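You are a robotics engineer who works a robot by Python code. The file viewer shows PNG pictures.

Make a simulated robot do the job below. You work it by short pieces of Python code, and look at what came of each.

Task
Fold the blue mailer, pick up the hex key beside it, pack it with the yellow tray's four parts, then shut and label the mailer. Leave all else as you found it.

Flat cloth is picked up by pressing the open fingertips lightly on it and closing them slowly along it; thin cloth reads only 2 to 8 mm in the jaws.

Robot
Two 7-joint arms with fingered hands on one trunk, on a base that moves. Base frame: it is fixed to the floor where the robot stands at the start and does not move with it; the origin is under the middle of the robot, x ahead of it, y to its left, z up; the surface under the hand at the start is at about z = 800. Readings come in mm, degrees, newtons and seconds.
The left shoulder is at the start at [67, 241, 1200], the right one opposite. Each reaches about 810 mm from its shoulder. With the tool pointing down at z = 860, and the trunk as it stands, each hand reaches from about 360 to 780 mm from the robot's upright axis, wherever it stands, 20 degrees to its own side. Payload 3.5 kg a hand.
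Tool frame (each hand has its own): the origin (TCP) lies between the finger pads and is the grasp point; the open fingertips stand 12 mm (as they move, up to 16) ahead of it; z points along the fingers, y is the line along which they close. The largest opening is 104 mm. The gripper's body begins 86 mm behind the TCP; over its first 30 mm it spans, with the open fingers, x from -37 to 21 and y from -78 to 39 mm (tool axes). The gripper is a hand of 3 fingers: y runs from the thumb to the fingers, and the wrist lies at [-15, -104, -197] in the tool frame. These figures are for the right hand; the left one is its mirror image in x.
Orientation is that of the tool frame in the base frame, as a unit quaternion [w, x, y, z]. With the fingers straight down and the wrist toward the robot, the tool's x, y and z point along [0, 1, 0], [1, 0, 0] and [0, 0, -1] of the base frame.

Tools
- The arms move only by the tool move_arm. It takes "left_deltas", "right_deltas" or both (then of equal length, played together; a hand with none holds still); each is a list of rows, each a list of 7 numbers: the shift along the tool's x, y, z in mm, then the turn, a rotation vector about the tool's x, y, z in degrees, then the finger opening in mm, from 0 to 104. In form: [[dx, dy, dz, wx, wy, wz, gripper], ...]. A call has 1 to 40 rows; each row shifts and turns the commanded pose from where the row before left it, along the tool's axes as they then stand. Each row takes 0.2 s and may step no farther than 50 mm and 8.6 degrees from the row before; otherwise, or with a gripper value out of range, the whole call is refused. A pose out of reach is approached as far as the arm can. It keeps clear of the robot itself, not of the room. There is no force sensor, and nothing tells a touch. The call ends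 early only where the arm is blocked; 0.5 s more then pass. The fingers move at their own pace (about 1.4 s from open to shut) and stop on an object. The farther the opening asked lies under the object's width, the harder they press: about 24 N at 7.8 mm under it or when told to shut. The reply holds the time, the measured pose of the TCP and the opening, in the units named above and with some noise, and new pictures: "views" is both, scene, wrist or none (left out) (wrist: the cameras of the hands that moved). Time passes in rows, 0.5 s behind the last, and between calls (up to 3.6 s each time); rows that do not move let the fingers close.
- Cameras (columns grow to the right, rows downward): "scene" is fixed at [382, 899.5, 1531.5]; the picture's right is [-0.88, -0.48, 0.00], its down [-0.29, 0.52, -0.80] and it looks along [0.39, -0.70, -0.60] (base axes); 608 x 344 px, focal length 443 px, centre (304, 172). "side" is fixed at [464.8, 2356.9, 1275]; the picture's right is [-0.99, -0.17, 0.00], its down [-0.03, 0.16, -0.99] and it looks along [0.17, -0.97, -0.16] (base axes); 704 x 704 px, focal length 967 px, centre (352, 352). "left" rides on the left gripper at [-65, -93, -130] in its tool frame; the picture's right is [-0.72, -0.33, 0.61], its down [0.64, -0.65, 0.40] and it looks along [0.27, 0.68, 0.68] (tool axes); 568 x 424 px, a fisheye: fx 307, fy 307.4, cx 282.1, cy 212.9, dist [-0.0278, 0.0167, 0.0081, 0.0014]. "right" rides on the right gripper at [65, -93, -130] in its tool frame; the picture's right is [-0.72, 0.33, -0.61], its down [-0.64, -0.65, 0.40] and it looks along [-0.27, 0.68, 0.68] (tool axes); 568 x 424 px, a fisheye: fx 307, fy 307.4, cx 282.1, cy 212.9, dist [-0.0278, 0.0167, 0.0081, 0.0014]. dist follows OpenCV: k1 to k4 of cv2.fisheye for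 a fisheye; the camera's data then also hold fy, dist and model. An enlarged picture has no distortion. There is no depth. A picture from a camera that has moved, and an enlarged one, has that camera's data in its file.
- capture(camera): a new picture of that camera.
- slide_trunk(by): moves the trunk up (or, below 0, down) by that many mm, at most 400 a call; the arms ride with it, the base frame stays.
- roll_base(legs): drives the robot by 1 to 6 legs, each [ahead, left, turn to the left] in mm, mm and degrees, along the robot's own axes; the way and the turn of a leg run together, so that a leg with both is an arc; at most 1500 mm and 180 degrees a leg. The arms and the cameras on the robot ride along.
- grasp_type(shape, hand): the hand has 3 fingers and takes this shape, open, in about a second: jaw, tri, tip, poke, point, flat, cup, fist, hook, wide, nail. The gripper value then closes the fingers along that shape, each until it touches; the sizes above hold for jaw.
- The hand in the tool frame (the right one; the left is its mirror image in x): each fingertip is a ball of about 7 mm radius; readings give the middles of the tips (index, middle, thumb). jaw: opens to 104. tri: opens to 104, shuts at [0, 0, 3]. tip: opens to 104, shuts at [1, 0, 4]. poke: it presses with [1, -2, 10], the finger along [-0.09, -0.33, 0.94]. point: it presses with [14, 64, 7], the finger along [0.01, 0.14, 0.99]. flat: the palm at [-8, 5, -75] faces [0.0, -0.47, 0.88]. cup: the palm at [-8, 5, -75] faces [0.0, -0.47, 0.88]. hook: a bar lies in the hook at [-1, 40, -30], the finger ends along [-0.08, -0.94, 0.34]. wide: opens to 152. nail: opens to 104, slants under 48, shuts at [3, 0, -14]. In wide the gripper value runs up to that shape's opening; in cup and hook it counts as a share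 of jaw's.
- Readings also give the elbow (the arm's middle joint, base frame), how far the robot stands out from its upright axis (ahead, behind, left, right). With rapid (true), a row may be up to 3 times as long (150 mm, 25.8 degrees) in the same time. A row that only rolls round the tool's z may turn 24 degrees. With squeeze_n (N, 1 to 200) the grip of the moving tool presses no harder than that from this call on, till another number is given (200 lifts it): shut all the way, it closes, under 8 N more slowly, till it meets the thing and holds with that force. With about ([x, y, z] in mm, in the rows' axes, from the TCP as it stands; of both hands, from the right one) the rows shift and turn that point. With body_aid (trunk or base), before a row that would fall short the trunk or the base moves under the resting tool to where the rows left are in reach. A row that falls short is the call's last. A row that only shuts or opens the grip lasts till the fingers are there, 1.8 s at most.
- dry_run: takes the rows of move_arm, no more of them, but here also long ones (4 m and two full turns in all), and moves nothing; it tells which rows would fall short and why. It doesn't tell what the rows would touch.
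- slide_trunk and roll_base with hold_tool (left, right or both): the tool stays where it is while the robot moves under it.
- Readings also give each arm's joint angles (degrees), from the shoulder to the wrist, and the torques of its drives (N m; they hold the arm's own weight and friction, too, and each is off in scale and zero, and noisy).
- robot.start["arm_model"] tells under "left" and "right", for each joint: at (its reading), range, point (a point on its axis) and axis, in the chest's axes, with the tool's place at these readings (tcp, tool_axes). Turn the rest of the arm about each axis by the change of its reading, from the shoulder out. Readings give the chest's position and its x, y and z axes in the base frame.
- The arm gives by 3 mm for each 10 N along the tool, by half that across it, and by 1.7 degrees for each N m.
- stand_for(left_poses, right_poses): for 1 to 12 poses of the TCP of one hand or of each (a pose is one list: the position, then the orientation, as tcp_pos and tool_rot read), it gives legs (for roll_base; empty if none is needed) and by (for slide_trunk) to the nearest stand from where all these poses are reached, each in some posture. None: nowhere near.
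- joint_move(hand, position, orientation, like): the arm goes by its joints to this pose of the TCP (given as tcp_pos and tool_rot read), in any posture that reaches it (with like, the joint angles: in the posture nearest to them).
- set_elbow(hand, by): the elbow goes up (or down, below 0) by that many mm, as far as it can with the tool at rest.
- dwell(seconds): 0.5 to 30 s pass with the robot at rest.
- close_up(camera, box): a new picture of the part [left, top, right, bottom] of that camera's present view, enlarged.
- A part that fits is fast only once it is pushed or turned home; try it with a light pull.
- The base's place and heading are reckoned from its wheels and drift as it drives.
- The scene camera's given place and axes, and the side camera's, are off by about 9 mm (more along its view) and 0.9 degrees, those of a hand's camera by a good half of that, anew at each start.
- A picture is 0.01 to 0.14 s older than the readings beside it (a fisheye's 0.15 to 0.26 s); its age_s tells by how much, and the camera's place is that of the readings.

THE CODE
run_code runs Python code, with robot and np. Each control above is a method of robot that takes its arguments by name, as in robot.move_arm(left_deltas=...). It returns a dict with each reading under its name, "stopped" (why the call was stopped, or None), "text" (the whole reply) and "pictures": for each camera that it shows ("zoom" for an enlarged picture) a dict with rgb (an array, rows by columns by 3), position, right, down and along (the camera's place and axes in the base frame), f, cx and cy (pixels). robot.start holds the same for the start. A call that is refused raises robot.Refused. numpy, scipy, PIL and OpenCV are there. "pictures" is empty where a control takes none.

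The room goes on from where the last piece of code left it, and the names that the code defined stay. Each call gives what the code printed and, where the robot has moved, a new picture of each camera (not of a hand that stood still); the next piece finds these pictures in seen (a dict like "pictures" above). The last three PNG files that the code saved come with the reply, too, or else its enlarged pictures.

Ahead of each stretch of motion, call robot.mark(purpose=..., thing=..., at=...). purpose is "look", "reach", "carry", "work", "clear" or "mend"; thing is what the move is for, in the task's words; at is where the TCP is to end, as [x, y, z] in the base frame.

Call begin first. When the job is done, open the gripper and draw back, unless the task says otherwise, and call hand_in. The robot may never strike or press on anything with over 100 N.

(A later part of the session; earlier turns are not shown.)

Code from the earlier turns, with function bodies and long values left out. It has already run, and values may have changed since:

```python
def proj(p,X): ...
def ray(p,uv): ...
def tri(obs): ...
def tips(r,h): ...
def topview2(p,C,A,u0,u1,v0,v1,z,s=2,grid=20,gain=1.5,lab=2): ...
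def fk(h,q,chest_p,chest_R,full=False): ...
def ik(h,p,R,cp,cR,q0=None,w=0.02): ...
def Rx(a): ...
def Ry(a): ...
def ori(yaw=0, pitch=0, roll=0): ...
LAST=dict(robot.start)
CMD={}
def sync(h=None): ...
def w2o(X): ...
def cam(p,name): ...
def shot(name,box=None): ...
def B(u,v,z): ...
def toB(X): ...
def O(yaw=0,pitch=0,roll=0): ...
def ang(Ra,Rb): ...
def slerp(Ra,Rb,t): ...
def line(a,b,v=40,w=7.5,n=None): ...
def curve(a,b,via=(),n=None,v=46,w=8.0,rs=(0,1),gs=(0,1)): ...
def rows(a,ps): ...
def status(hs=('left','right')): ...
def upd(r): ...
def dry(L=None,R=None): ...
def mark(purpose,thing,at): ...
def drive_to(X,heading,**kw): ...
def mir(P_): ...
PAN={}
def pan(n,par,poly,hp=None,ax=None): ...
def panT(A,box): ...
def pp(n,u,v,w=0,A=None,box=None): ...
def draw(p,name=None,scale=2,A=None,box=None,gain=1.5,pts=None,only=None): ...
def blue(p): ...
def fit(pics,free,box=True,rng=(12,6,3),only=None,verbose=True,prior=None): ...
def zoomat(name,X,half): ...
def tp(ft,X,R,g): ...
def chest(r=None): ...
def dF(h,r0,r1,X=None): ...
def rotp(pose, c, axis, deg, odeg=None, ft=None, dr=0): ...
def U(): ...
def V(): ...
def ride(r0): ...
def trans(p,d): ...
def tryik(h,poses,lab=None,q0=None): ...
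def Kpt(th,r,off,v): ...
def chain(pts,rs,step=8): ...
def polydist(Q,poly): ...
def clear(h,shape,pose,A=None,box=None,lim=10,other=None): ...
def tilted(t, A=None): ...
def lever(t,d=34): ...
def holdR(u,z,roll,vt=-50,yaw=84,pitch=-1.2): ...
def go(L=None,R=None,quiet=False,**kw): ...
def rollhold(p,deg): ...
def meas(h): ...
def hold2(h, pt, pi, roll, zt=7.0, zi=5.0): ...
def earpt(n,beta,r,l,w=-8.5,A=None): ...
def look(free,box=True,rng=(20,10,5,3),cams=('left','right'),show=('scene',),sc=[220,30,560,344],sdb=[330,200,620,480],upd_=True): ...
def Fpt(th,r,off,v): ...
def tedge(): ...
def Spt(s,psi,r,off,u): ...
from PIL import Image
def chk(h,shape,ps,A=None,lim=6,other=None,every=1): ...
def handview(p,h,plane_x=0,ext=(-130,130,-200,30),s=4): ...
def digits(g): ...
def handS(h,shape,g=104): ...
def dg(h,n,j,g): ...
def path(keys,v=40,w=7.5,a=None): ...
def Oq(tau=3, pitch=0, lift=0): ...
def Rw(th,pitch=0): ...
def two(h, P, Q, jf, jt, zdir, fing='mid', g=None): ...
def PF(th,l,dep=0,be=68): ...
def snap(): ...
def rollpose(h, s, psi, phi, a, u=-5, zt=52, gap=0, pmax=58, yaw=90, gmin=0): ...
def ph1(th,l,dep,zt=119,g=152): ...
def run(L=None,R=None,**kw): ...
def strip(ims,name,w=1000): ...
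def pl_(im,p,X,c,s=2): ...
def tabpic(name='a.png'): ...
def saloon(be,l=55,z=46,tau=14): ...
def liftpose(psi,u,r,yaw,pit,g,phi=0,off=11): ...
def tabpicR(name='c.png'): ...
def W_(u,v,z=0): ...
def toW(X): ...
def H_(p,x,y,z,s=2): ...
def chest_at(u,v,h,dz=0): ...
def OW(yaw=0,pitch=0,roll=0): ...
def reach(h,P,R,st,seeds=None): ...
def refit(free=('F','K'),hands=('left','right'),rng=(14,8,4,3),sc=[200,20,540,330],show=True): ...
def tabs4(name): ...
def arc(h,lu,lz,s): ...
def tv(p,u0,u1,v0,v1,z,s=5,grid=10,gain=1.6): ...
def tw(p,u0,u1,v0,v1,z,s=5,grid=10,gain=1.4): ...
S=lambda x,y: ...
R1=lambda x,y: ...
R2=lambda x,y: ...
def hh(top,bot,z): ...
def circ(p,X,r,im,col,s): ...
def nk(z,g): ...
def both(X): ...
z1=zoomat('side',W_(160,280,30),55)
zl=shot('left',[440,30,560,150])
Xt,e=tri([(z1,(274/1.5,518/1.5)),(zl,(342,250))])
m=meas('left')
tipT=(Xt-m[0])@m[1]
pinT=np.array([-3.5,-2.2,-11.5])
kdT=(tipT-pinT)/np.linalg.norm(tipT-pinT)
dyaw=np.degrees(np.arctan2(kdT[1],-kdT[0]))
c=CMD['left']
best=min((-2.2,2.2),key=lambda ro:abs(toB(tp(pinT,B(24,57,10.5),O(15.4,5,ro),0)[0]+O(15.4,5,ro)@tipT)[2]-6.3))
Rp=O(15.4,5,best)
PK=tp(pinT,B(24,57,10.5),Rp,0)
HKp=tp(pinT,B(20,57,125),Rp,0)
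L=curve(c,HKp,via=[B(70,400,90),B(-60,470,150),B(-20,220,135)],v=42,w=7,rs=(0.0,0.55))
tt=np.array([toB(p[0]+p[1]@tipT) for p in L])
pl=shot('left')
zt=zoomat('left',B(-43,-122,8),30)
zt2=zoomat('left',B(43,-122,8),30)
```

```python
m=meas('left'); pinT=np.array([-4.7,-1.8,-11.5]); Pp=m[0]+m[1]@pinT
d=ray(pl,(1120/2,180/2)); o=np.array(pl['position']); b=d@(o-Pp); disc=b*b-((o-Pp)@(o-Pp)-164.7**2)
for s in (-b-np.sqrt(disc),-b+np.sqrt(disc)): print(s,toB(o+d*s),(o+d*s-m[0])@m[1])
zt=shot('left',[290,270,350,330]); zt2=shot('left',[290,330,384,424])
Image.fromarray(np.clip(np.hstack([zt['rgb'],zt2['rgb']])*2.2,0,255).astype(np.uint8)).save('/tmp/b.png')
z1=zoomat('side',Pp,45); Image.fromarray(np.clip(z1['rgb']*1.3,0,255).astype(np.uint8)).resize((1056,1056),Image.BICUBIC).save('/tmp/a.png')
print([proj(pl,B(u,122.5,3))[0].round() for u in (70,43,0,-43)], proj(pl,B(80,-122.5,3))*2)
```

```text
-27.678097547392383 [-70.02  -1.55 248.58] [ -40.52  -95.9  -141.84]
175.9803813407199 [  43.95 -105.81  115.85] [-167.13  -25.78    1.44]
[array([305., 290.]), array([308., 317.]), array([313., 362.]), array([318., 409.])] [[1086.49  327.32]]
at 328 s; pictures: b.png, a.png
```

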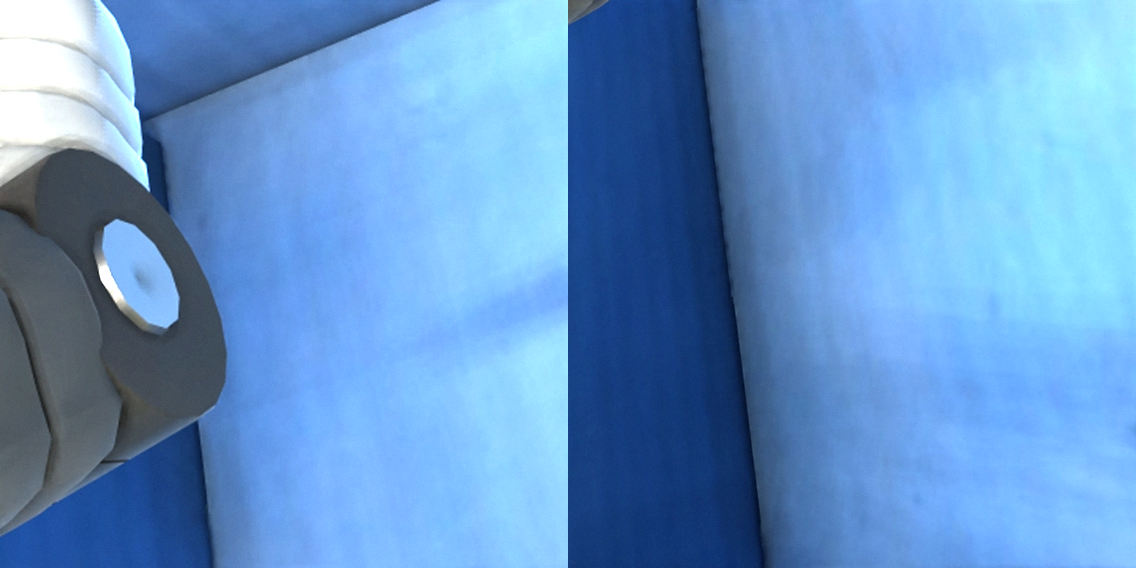

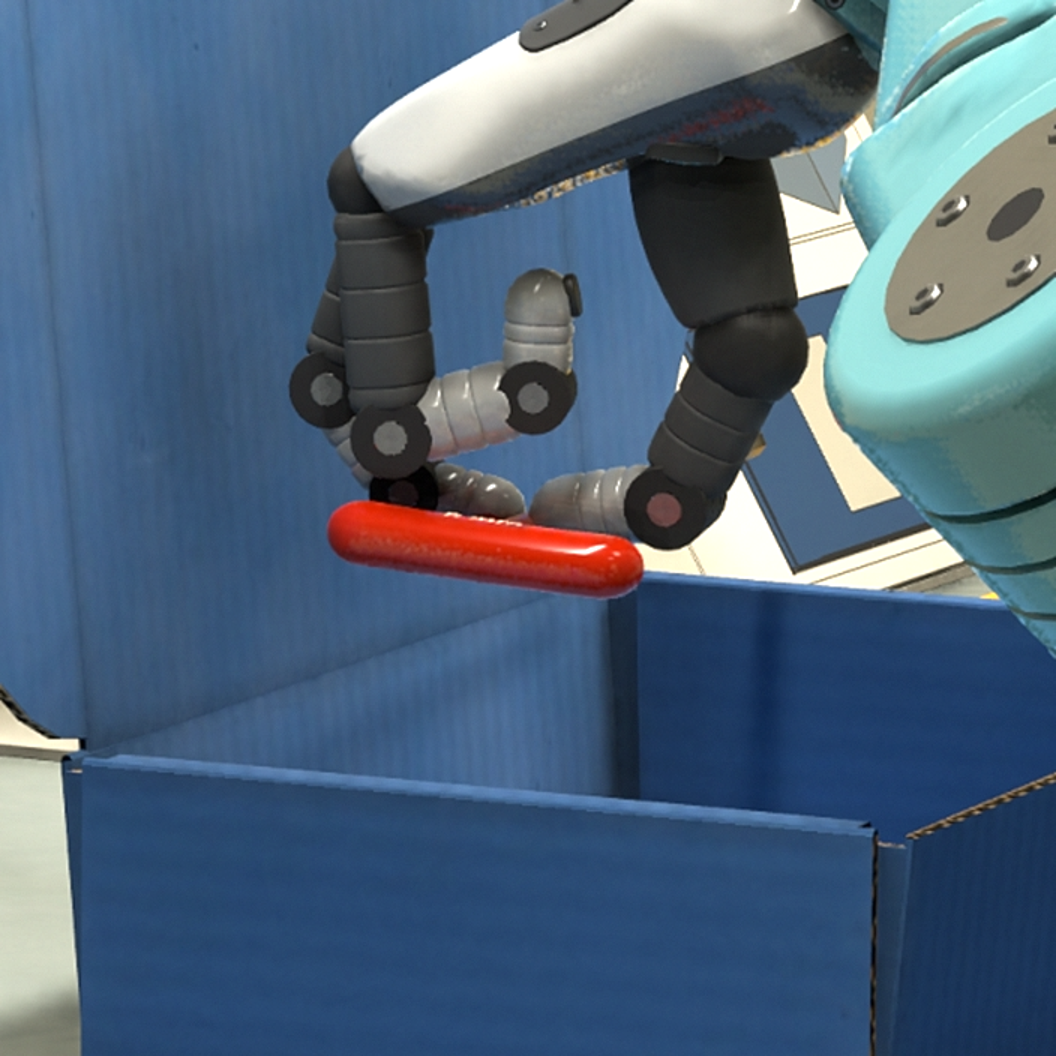

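```python
tipT=np.array([-167.13,-25.78,1.44]); sync('left'); c=CMD['left']
Rp=O(21.5,4,-3); PK=tp(pinT,B(25,58,11.5),Rp,0); print('tip at',toB(PK[0]+PK[1]@tipT))
L=curve(c,PK,via=[tp(pinT,B(22,58,50),Rp,0)[0]],n=6,rs=(0,0.6))+[(PK[0],PK[1],17)]
mark('carry','hex key',PK[0])
r=run(L,None); status(('left',))
pl=shot('left'); Image.fromarray(tv(pl,-90,90,-130,130,8,s=4.4,grid=20,gain=2.0)).save('/tmp/a.png')
```

```text
tip at [  63.31 -102.07    5.44]
dry 7 rows: every row is in reach
left fingertips at the last pose, as now bent (base frame): [[740.0, 153.0, 815.0], [727.0, 170.0, 858.0], [724.0, 155.0, 814.0]]
left tcp [25.7  59.31  0.4 ] dev [-0.22 -3.45  0.48] rot 0.4 w 16.5 nail tipsB [[40.4, 62.5, 14.7], [14.7, 67.0, 49.5], [10.3, 50.7, 14.7]]
   q [39.2, 22.2, -60.3, 103.9, -1.8, -90.8, 81.0] tq [12.91, 0.34, 2.7, 4.53, -0.59, 0.3, 0.11] elb [-240.  281.  165.] ft [[-3.2, 15.8, -13.0], [8.3, -3.8, -50.1], [-3.2, -16.4, -15.4]]
NOTE: ["left joints allow a turn about the tool's z of: [240.0, -60.0]"]
left tcp [25.7  59.31  0.4 ] dev [-0.22 -3.45  0.48] rot 0.4 w 16.5 nail tipsB [[40.4, 62.5, 14.7], [14.7, 67.0, 49.5], [10.3, 50.7, 14.7]]
   q [39.2, 22.2, -60.3, 103.9, -1.8, -90.8, 81.0] tq [12.91, 0.34, 2.7, 4.53, -0.59, 0.3, 0.11] elb [-240.  281.  165.] ft [[-3.2, 15.8, -13.0], [8.3, -3.8, -50.1], [-3.2, -16.4, -15.4]]
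at 330 s; pictures: scene, left, side, a.png
```

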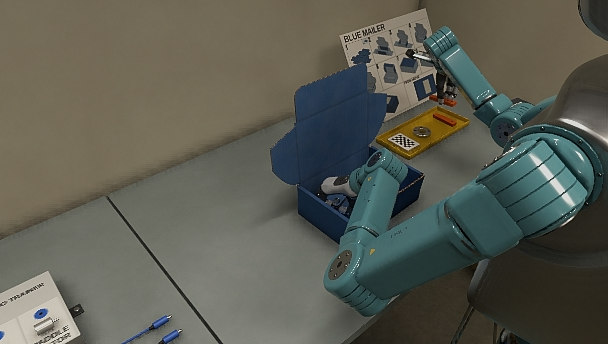

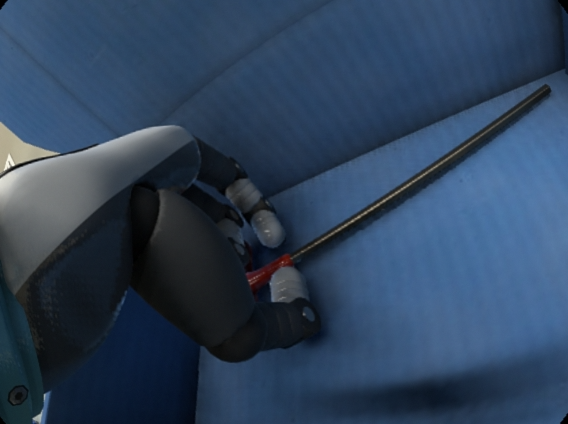

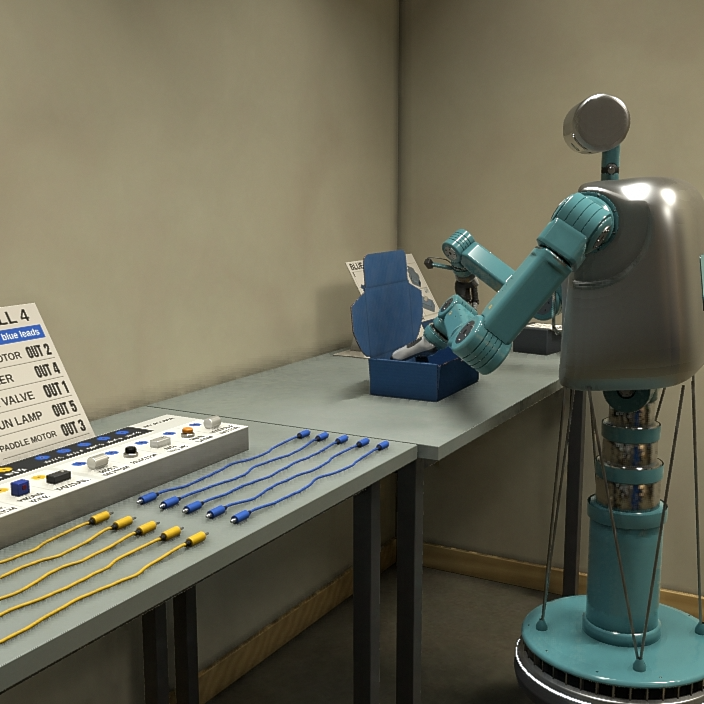

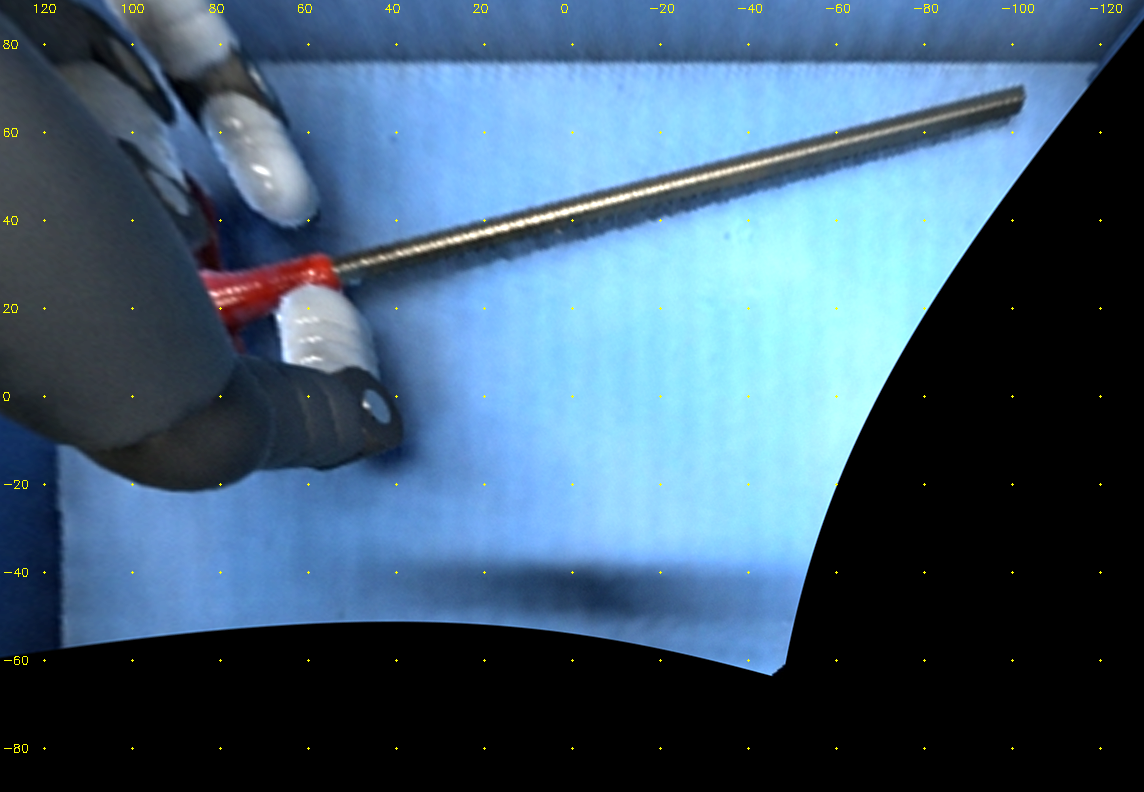

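```python
sync('right'); cl=CMD['left']; cr=CMD['right']
up=(cl[0]+[0,0,105]-8*U(),cl[1],22); WL=(B(55,275,190),O(-25,5),50)
L=[(cl[0]+[0,0,12],cl[1],17)]; L+=line(L[-1],up,v=33); L+=curve(up,WL,via=[B(5,110,170),B(10,230,190)],n=7)
PF1=(B(-17,-42,16.5),O(-90),0); hv=(B(-17,-44,105),O(-90),0)
R_=[cr]*2+curve(cr,hv,via=[B(-20,-370,140),B(-22,-100,160)],v=48); R_+=curve(hv,PF1,n=4)+[(PF1[0],PF1[1],29)]
print(len(L),len(R_))
chk('right','wide',[(p[0],p[1],22) for p in R_],lim=12,other=('left','jaw',L))
chk('left','jaw',[(p[0]+[0,0,10],p[1],p[2]) for p in L],lim=10)
dry(L,R_)
```

```text
11 20
right 18 [-17. -42.  16.] {'mid:base': 2.5, 'mid:table': 5.5, 'idx:base': 2.7, 'idx:table': 5.7, 'thb:base': 2.7, 'thb:table': 5.7}
right 19 [-17. -42.  16.] {'mid:base': 2.5, 'mid:table': 5.5, 'idx:base': 2.7, 'idx:table': 5.7, 'thb:base': 2.7, 'thb:table': 5.7}
left 0 [26. 63. 22.] {'mid:base': 8.4, 'idx:base': 9.5, 'thb:base': 7.0, 'thb:table': 10.0}
dry 20 rows: right hand would fall short: row 7, 8, 9, 10, 11, 12, 13, 14, 15 (row 7: the arm would meet the robot's body; short by 38.0 mm and 0.0 degrees; the last pose is in reach with the trunk moved by -100.0 mm; with body_aid the robot looks for a place from which the rows are in reach)
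left fingertips at the last pose, as now bent (base frame): [[835.0, 340.0, 1004.0], [827.0, 365.0, 1038.0], [813.0, 362.0, 1002.0]]
right fingertips at the last pose, as now bent (base frame): [[660.0, 59.0, 814.0], [647.0, 62.0, 815.0], [665.0, 89.0, 815.0]]
at 330 s; pictures: scene, side
```

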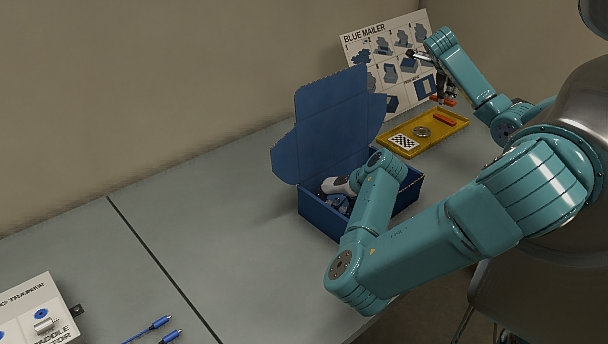

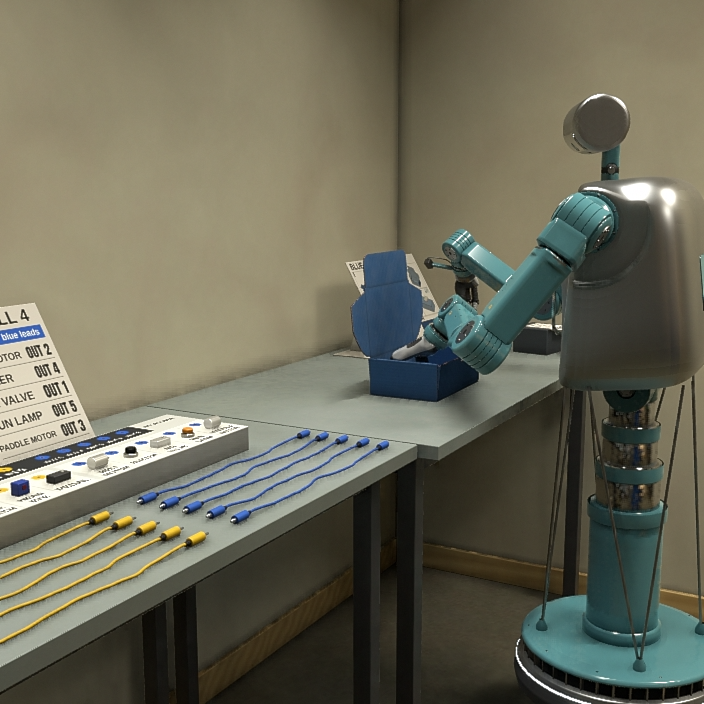

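```python
PF1=(B(19,-66,16.8),O(0),0); hv=(B(12,-68,105),O(0),0)
R_=curve(cr,hv,via=[B(20,-350,135),B(-15,-130,170)],v=48,w=8.4,rs=(0,0.85)); R_+=curve(hv,PF1,via=[B(19,-66,50)],n=4)+[(PF1[0],PF1[1],28)]
print(len(L),len(R_))
chk('right','wide',[(p[0],p[1],24) for p in R_],lim=14,other=('left','jaw',L))
print([toB(p[0]+p[1]@np.array([44,0,12.6])).round().tolist() for p in R_])
r=dry(L,R_)
for nm,ps in [('F2',(B(-20,-66,16.8),O(0),28)),('fl',(B(-12,15,15),O(0),62)),('pl',(B(-2,-62,25),O(0),88))]: print(nm,clear('right','wide',ps,lim=20))
```

```text
11 18
right 16 [ 19. -66.  17.] {'mid:base': 2.8, 'mid:table': 5.8, 'idx:base': 3.0, 'idx:table': 6.0, 'thb:base': 3.0, 'thb:table': 6.0}
right 17 [ 19. -66.  17.] {'mid:base': 2.8, 'mid:table': 5.8, 'idx:base': 3.0, 'idx:table': 6.0, 'thb:base': 3.0, 'thb:table': 6.0}
[[108.0, -418.0, 111.0], [97.0, -392.0, 114.0], [85.0, -359.0, 118.0], [71.0, -320.0, 122.0], [58.0, -277.0, 126.0], [45.0, -231.0, 129.0], [33.0, -186.0, 130.0], [23.0, -143.0, 129.0], [15.0, -105.0, 126.0], [10.0, -74.0, 119.0], [5.0, -51.0, 111.0], [8.0, -34.0, 101.0], [12.0, -24.0, 92.0], [15.0, -23.0, 70.0], [17.0, -22.0, 43.0], [19.0, -22.0, 19.0], [19.0, -22.0, 4.0], [19.0, -22.0, 4.0]]
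dry 18 rows: every row is in reach
left fingertips at the last pose, as now bent (base frame): [[835.0, 340.0, 1004.0], [827.0, 365.0, 1038.0], [813.0, 362.0, 1002.0]]
right fingertips at the last pose, as now bent (base frame): [[703.0, 35.0, 814.0], [700.0, 23.0, 815.0], [673.0, 41.0, 815.0]]
F2 {'mid:base': 2.8, 'mid:table': 5.8, 'idx:base': 3.1, 'idx:table': 6.1, 'thb:base': 3.1, 'thb:table': 6.1}
fl {'mid:base': 1.0, 'mid:table': 4.0, 'idx:base': 1.6, 'idx:table': 4.6, 'thb:base': 1.6, 'thb:table': 4.6}
pl {'mid:base': 11.0, 'mid:table': 14.0, 'idx:base': 11.8, 'idx:table': 14.8, 'thb:base': 11.8, 'thb:table': 14.8}
at 330 s; pictures: scene, side
```

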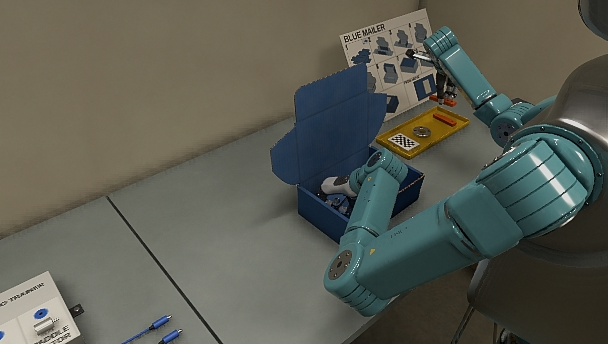

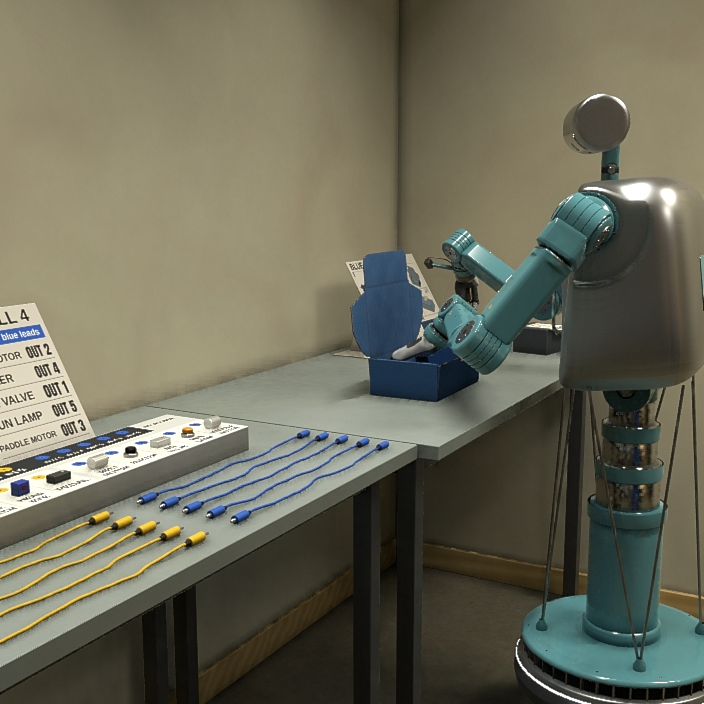

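```python
mark('carry','orange finger (tray part)',PF1[0])
r=run(L,R_); status()
pr=shot('right'); Image.fromarray(tv(pr,-90,90,-130,130,10,s=4.4,grid=20,gain=2.0)).save('/tmp/a.png')
print(PAN['DL']['poly'].round(1).tolist() if hasattr(PAN['DL']['poly'],'round') else PAN['DL']['poly']); print({k:v for k,v in PAN['DL'].items() if k!='poly'}); print(PAN['lid']); print(PAN['tuck'])
```

```text
dry 18 rows: every row is in reach
left fingertips at the last pose, as now bent (base frame): [[835.0, 340.0, 1004.0], [827.0, 365.0, 1038.0], [813.0, 362.0, 1002.0]]
right fingertips at the last pose, as now bent (base frame): [[703.0, 35.0, 814.0], [700.0, 23.0, 815.0], [673.0, 41.0, 815.0]]
left tcp [ 54.15 273.54 188.9 ] dev [-0.85 -1.46 -1.1 ] rot 0.4 w 50.4 nail tipsB [[81.7, 260.7, 204.1], [50.3, 285.0, 235.0], [23.0, 287.6, 198.5]]
   q [45.2, 64.8, -29.8, 108.8, 69.8, -63.9, 6.4] tq [11.86, 7.59, 4.05, 1.65, 0.03, 0.96, 0.11] elb [-296.  455.  306.] ft [[0.0, 31.7, -12.3], [8.7, -4.0, -46.7], [-0.4, -33.1, -12.7]]
right tcp [ 18.47 -68.87  18.2 ] dev [-0.53 -2.87  1.4 ] rot 0.3 w 28.1 wide tipsB [[39.5, -63.3, 14.8], [39.2, -79.5, 14.8], [-3.3, -69.8, 15.1]]
   q [31.5, 2.3, -46.3, 98.0, -7.7, -87.3, 45.9] tq [9.25, -2.06, 1.87, 4.08, -0.26, 0.44, 0.26] elb [-263. -281.  134.] ft [[5.5, 21.0, 3.4], [-10.7, 20.7, 3.4], [-0.9, -21.8, 3.1]]
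NOTE: ["left joints allow a turn about the tool's z of: [170.0, -160.0]", "right joints allow a turn about the tool's z of: [40.0, -150.0]"]
left tcp [ 54.15 273.54 188.9 ] dev [-0.85 -1.46 -1.1 ] rot 0.4 w 50.4 nail tipsB [[81.7, 260.7, 204.1], [50.3, 285.0, 235.0], [23.0, 287.6, 198.5]]
   q [45.2, 64.8, -29.8, 108.8, 69.8, -63.9, 6.4] tq [11.86, 7.59, 4.05, 1.65, 0.03, 0.96, 0.11] elb [-296.  455.  306.] ft [[0.0, 31.7, -12.3], [8.7, -4.0, -46.7], [-0.4, -33.1, -12.7]]
right tcp [ 18.47 -68.87  18.2 ] dev [-0.53 -2.87  1.4 ] rot 0.3 w 28.1 wide tipsB [[39.5, -63.3, 14.8], [39.2, -79.5, 14.8], [-3.3, -69.8, 15.1]]
   q [31.5, 2.3, -46.3, 98.0, -7.7, -87.3, 45.9] tq [9.25, -2.06, 1.87, 4.08, -0.26, 0.44, 0.26] elb [-263. -281.  134.] ft [[5.5, 21.0, 3.4], [-10.7, 20.7, 3.4], [-0.9, -21.8, 3.1]]
[[166.0, 119.0], [317.0, 119.0], [291.6, 193.0], [234.0, 193.0], [205.0, 174.0], [182.0, 153.0], [170.0, 134.0]]
{'par': 'lid', 'hp': (0, 119), 'ax': (1, 0)}
{'par': 'K', 'poly': array([[ 165. , -120.5],
       [ 325. , -120.5],
       [ 325. ,  120.5],
       [ 165. ,  120.5]]), 'hp': (165, 0), 'ax': (0, -1)}
{'par': 'lid', 'poly': array([[ 325., -115.],
       [ 384., -114.],
       [ 396., -109.],
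       [ 402.,  -96.],
       [ 402.,   96.],
       [ 396.,  109.],
       [ 384.,  114.],
       [ 325.,  115.]]), 'hp': (325, 0), 'ax': (0, -1)}
at 335 s; pictures: scene, right, left, side, a.png
```

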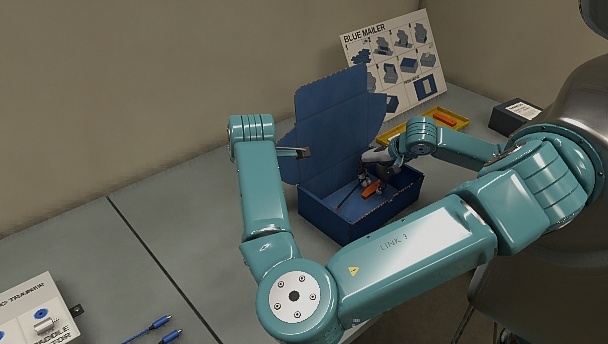

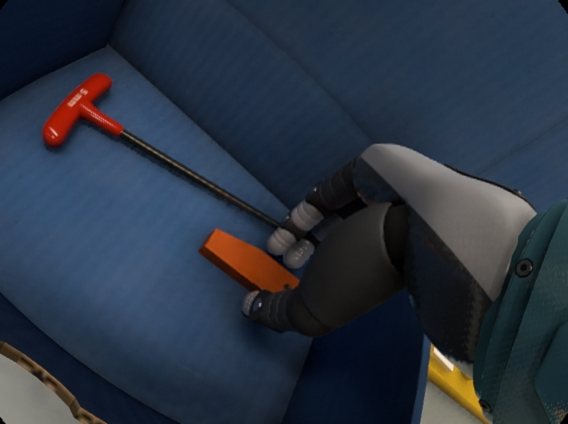

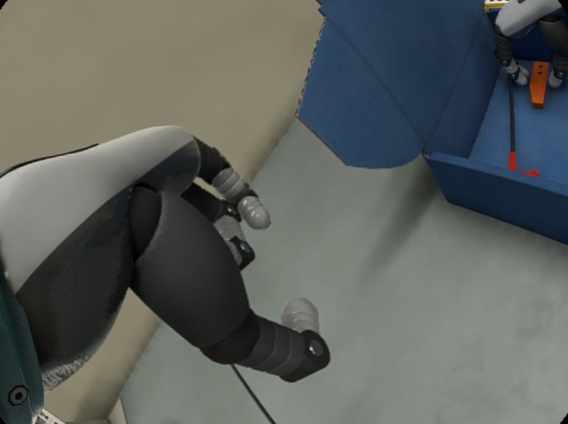

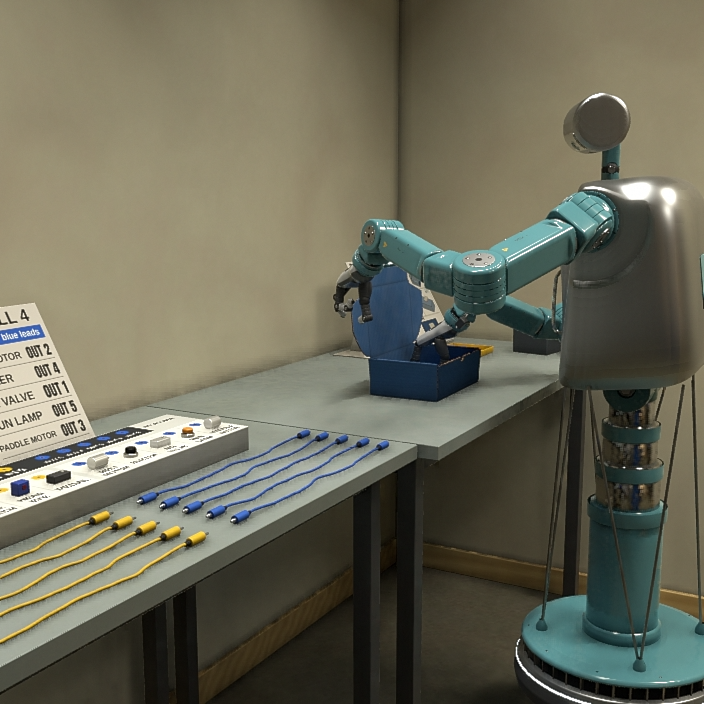

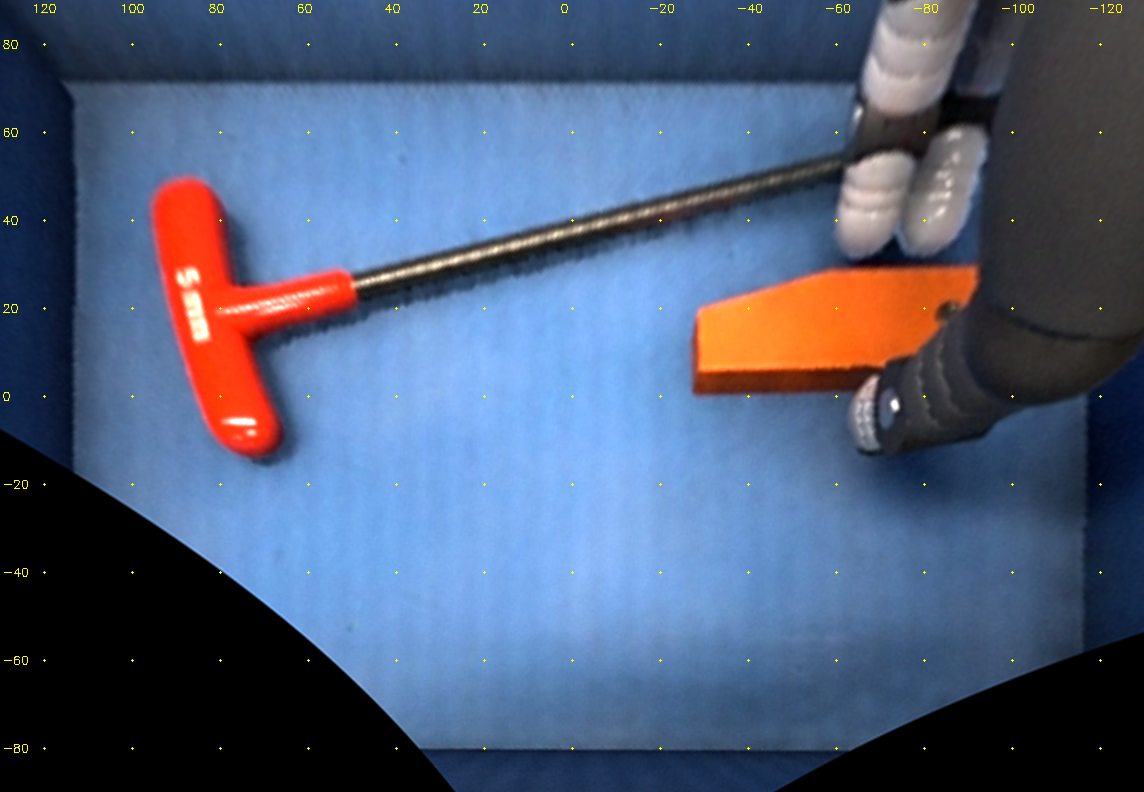

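```python
cr=CMD['right']
GF2=(W_(88,-596.0,15.0),OW(-94.6),32); pre=(GF2[0]+[0,0,34],GF2[1],32)
up=(B(14,-72,108),O(0),30)
R_=line(cr,up,v=32)+curve(up,pre,via=[B(0,-130,175),B(20,-400,140),GF2[0]+[0,0,95]],v=48,w=8.5,rs=(0.12,0.97))+line(pre,GF2,n=3)+[(GF2[0],GF2[1],0),(GF2[0],GF2[1],0)]
chk('right','wide',R_[:-6],lim=12); print(len(R_))
mark('reach','orange finger (tray part)',GF2[0])
r=run(None,R_,squeeze_n=18); status(('right',)); print(toW(tips(LAST,'right')).round(1))
b=zoomat('right',GF2[0],70); Image.fromarray(b['rgb']).save('/tmp/a.png')
```

```text
25
dry 25 rows: every row is in reach
right fingertips at the last pose, as now bent (base frame): [[621.0, -432.0, 812.0], [606.0, -426.0, 813.0], [632.0, -390.0, 813.0]]
right tcp [  92.78 -515.65   17.3 ] dev [-0.5  -1.69  2.3 ] rot 0.1 w 16.7 wide tipsB [[97.3, -531.7, 12.1], [80.7, -530.3, 13.4], [94.2, -496.5, 15.3]]
   q [53.2, 29.3, -33.0, 57.1, 6.0, -97.9, 98.8] tq [11.25, 4.19, 2.53, 1.81, -0.29, 0.12, 0.27] elb [-191. -427.  230.] ft [[5.7, 15.6, 5.2], [-10.9, 15.5, 3.9], [-0.1, -19.2, 2.0]]
NOTE: ["right joints allow a turn about the tool's z of: [20.0, -150.0]"]
right tcp [  92.78 -515.65   17.3 ] dev [-0.5  -1.69  2.3 ] rot 0.1 w 16.7 wide tipsB [[97.3, -531.7, 12.1], [80.7, -530.3, 13.4], [94.2, -496.5, 15.3]]
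   q [53.2, 29.3, -33.0, 57.1, 6.0, -97.9, 98.8] tq [11.25, 4.19, 2.53, 1.81, -0.29, 0.12, 0.27] elb [-191. -427.  230.] ft [[5.7, 15.6, 5.2], [-10.9, 15.5, 3.9], [-0.1, -19.2, 2.0]]
[[  91.9 -613.7   12.1]
 [  75.4 -612.3   13.4]
 [  88.9 -578.5   15.3]]
at 341 s; pictures: scene, right, side, a.png
```

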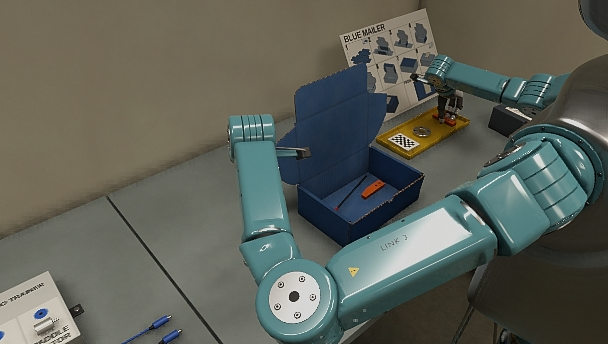

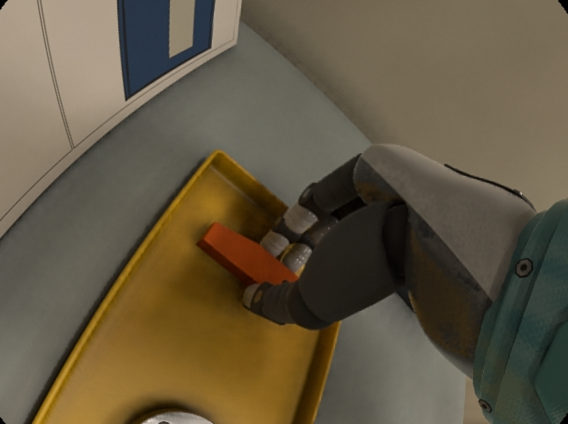

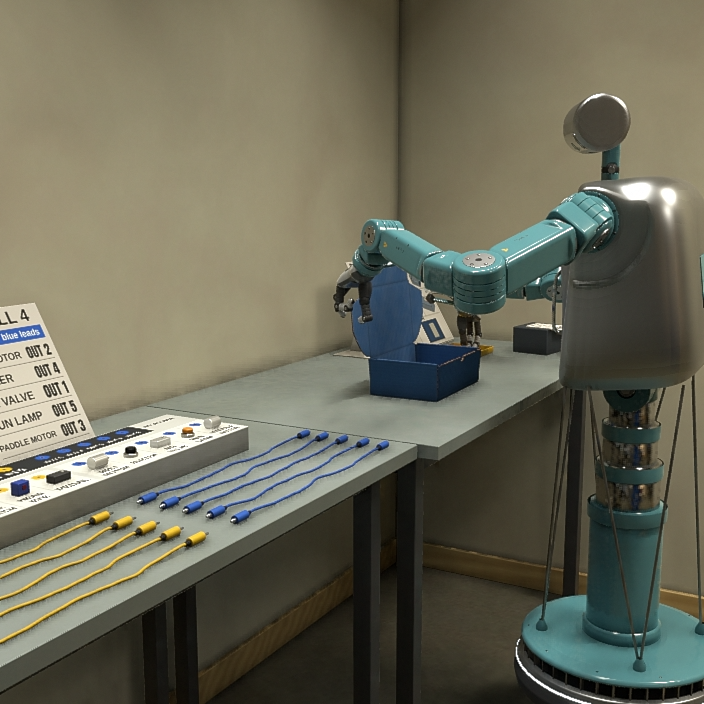

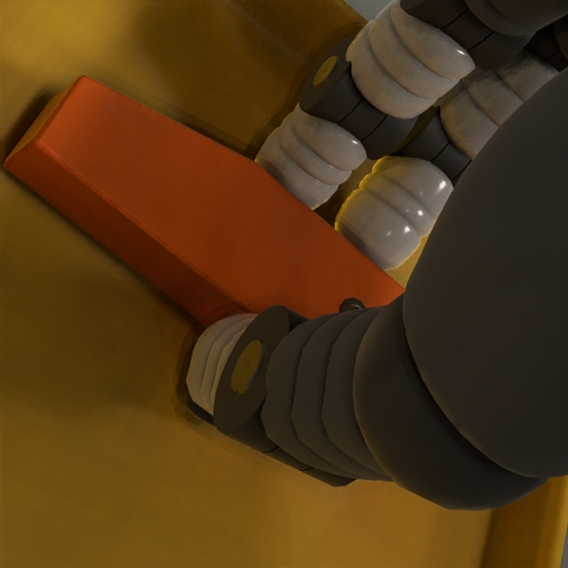

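```python
cr=CMD['right']; PF2=(B(-20,-64,16.5),O(0),0)
mark('carry','orange finger (tray part)',PF2[0])
r=go(None,[(cr[0]+[0,0,z],cr[1],0) for z in (6,18,38)],quiet=True); print(LAST['right_width'],LAST['right_fingertips'])
b=zoomat('right',CMD['right'][0],70); Image.fromarray(b['rgb']).save('/tmp/a.png')
assert LAST['right_width']>12
cr=CMD['right']; hv=(B(-16,-66,105),O(0),0)
R_=curve(cr,hv,via=[cr[0]+[0,0,70],B(20,-350,140),B(-15,-130,175)],v=48,w=8.5,rs=(0.05,0.88)); R_+=curve(hv,PF2,via=[B(-20,-64,50)],n=4)+[(PF2[0],PF2[1],27)]
chk('right','wide',[(p[0],p[1],24) for p in R_[:-2]],lim=14)
zz=[toB(p[0]+p[1]@np.array([44,0,12.6])) for p in R_]; print([z.round().tolist() for z in zz[4:13]])
assert all(z[2]>98 for z in zz if -190<z[1]<-40)
r=run(None,R_); status(('right',))
pr=shot('right'); Image.fromarray(tv(pr,-90,90,-130,130,10,s=4.4,grid=20,gain=2.0)).save('/tmp/b.png')
```

```text
NOTE: ["right joints allow a turn about the tool's z of: [30.0, -150.0]"]
14.1 [[4.8, 13.5, 4.4], [-10.9, 15.5, 3.9], [-1.1, -15.6, 2.7]]
[[112.0, -440.0, 95.0], [99.0, -405.0, 105.0], [85.0, -365.0, 114.0], [70.0, -320.0, 121.0], [54.0, -273.0, 127.0], [39.0, -225.0, 130.0], [25.0, -179.0, 132.0], [13.0, -137.0, 130.0], [2.0, -101.0, 126.0]]
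dry 22 rows: every row is in reach
right fingertips at the last pose, as now bent (base frame): [[668.0, 53.0, 813.0], [664.0, 37.0, 814.0], [638.0, 56.0, 815.0]]
right tcp [-22.32 -65.42  20.3 ] dev [-2.32 -1.42  3.8 ] rot 0.3 w 29.5 wide tipsB [[-0.8, -59.5, 16.3], [-1.1, -76.3, 16.9], [-44.1, -66.1, 17.0]]
   q [53.3, 16.8, -78.3, 106.0, 12.3, -90.9, 78.8] tq [10.15, 0.16, 4.42, 2.49, -0.48, 0.17, 0.23] elb [-189. -354.  202.] ft [[5.8, 21.5, 4.0], [-11.0, 21.2, 3.3], [-0.6, -21.8, 3.3]]
NOTE: ["right joints allow a turn about the tool's z of: [40.0, -220.0]"]
right tcp [-22.32 -65.42  20.3 ] dev [-2.32 -1.42  3.8 ] rot 0.3 w 29.5 wide tipsB [[-0.8, -59.5, 16.3], [-1.1, -76.3, 16.9], [-44.1, -66.1, 17.0]]
   q [53.3, 16.8, -78.3, 106.0, 12.3, -90.9, 78.8] tq [10.15, 0.16, 4.42, 2.49, -0.48, 0.17, 0.23] elb [-189. -354.  202.] ft [[5.8, 21.5, 4.0], [-11.0, 21.2, 3.3], [-0.6, -21.8, 3.3]]
at 347 s; pictures: scene, right, side, a.png, b.png
```

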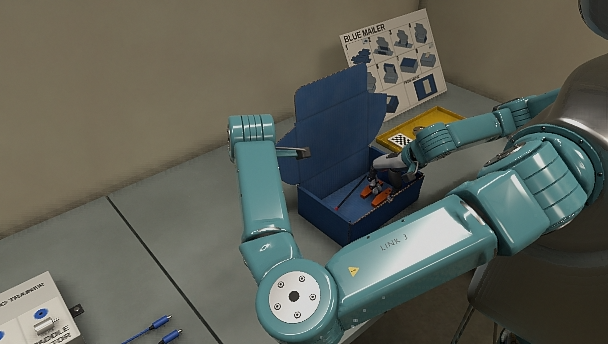

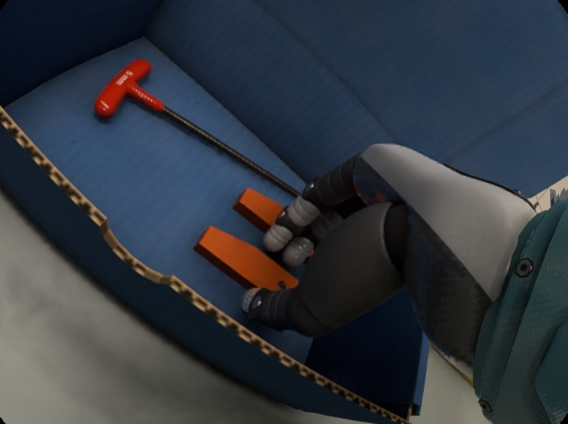

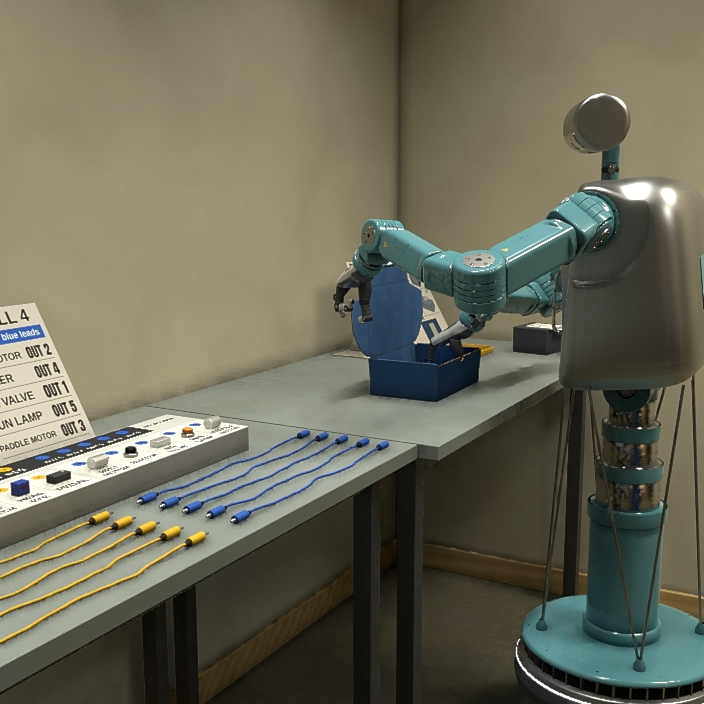

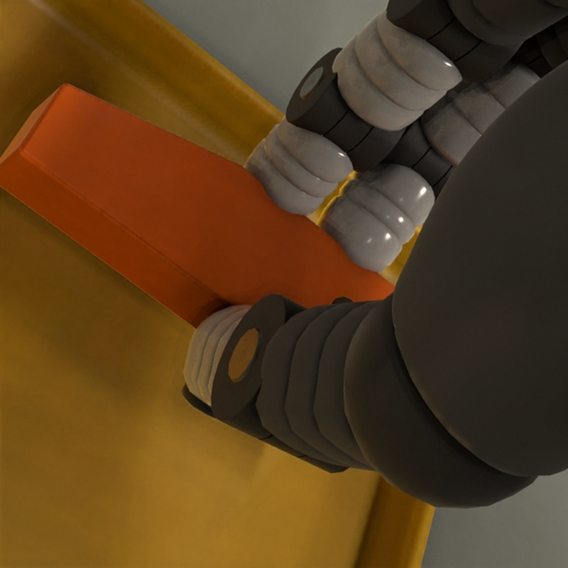

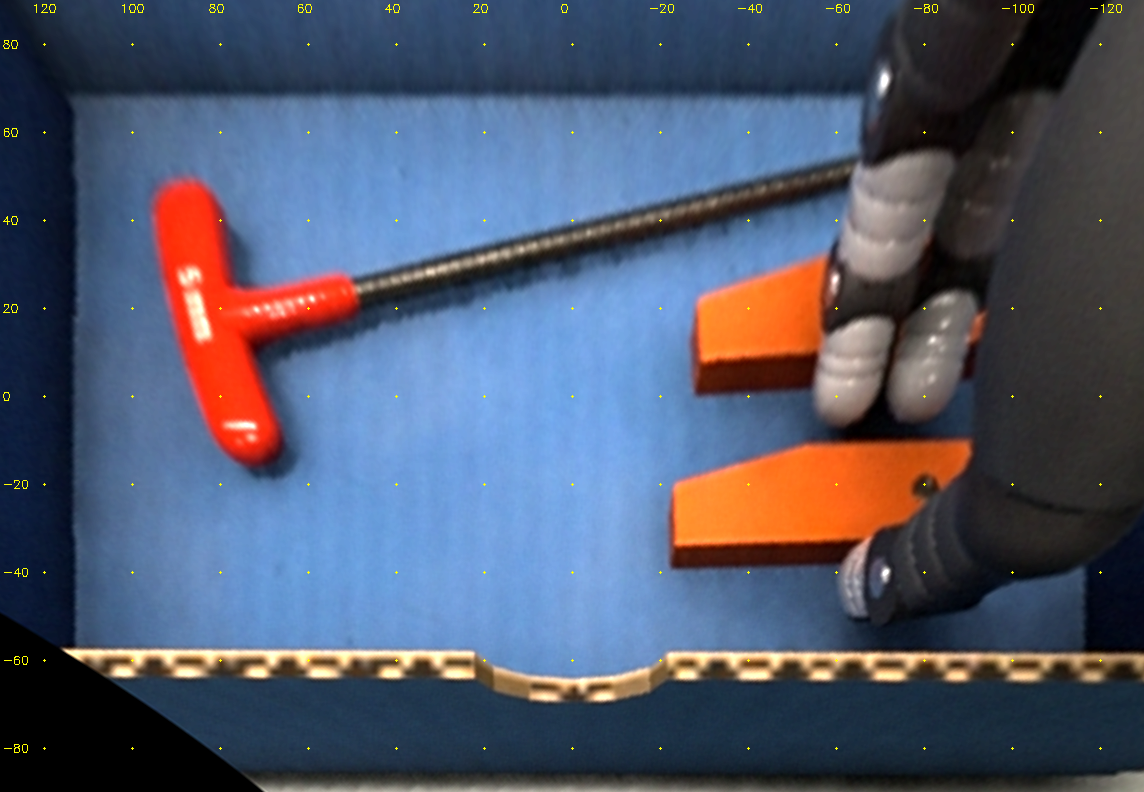

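```python
cr=CMD['right']
GFl=(W_(94.6,-477.4,13.0),OW(0),68); pre=(GFl[0]+[0,0,36],GFl[1],68)
up=(B(-16,-68,108),O(0),30)
R_=line(cr,up,v=32)+curve(up,pre,via=[B(-10,-130,170),B(30,-330,130),GFl[0]+[0,0,85]],v=48,gs=(0.1,0.7))+line(pre,GFl,n=3)
chk('right','wide',R_[:-3],lim=12); print(len(R_))
mark('reach','steel flange (tray part)',GFl[0])
r=run(None,R_); status(('right',)); print(toW(tips(LAST,'right')).round(1))
b=zoomat('right',GFl[0],90); a=zoomat('scene',GFl[0],51)
Image.fromarray(b['rgb']).save('/tmp/a.png'); Image.fromarray(np.clip(a['rgb']*1.5,0,255).astype(np.uint8)).resize((1216,688),Image.BICUBIC).save('/tmp/b.png')
```

```text
19
dry 19 rows: every row is in reach
right fingertips at the last pose, as now bent (base frame): [[688.0, -300.0, 810.0], [684.0, -317.0, 810.0], [645.0, -293.0, 811.0]]
right tcp [  98.39 -395.23   15.9 ] dev [-1.07  0.11  2.9 ] rot 0.2 w 65.4 wide tipsB [[139.0, -388.8, 11.5], [138.4, -406.3, 12.1], [56.4, -395.1, 13.1]]
   q [48.9, 53.0, -55.3, 88.4, 41.9, -51.0, 37.0] tq [8.59, 5.84, 4.47, 0.71, -0.09, 0.28, 0.28] elb [-260. -521.  263.] ft [[6.4, 40.6, 4.4], [-11.1, 40.0, 3.8], [0.2, -42.0, 2.8]]
NOTE: ["right joints allow a turn about the tool's z of: [120.0, -80.0]"]
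right tcp [  98.39 -395.23   15.9 ] dev [-1.07  0.11  2.9 ] rot 0.2 w 65.4 wide tipsB [[139.0, -388.8, 11.5], [138.4, -406.3, 12.1], [56.4, -395.1, 13.1]]
   q [48.9, 53.0, -55.3, 88.4, 41.9, -51.0, 37.0] tq [8.59, 5.84, 4.47, 0.71, -0.09, 0.28, 0.28] elb [-260. -521.  263.] ft [[6.4, 40.6, 4.4], [-11.1, 40.0, 3.8], [0.2, -42.0, 2.8]]
[[ 134.1 -471.    11.5]
 [ 133.5 -488.5   12.1]
 [  51.5 -477.    13.1]]
at 351 s; pictures: scene, right, side, a.png, b.png
```

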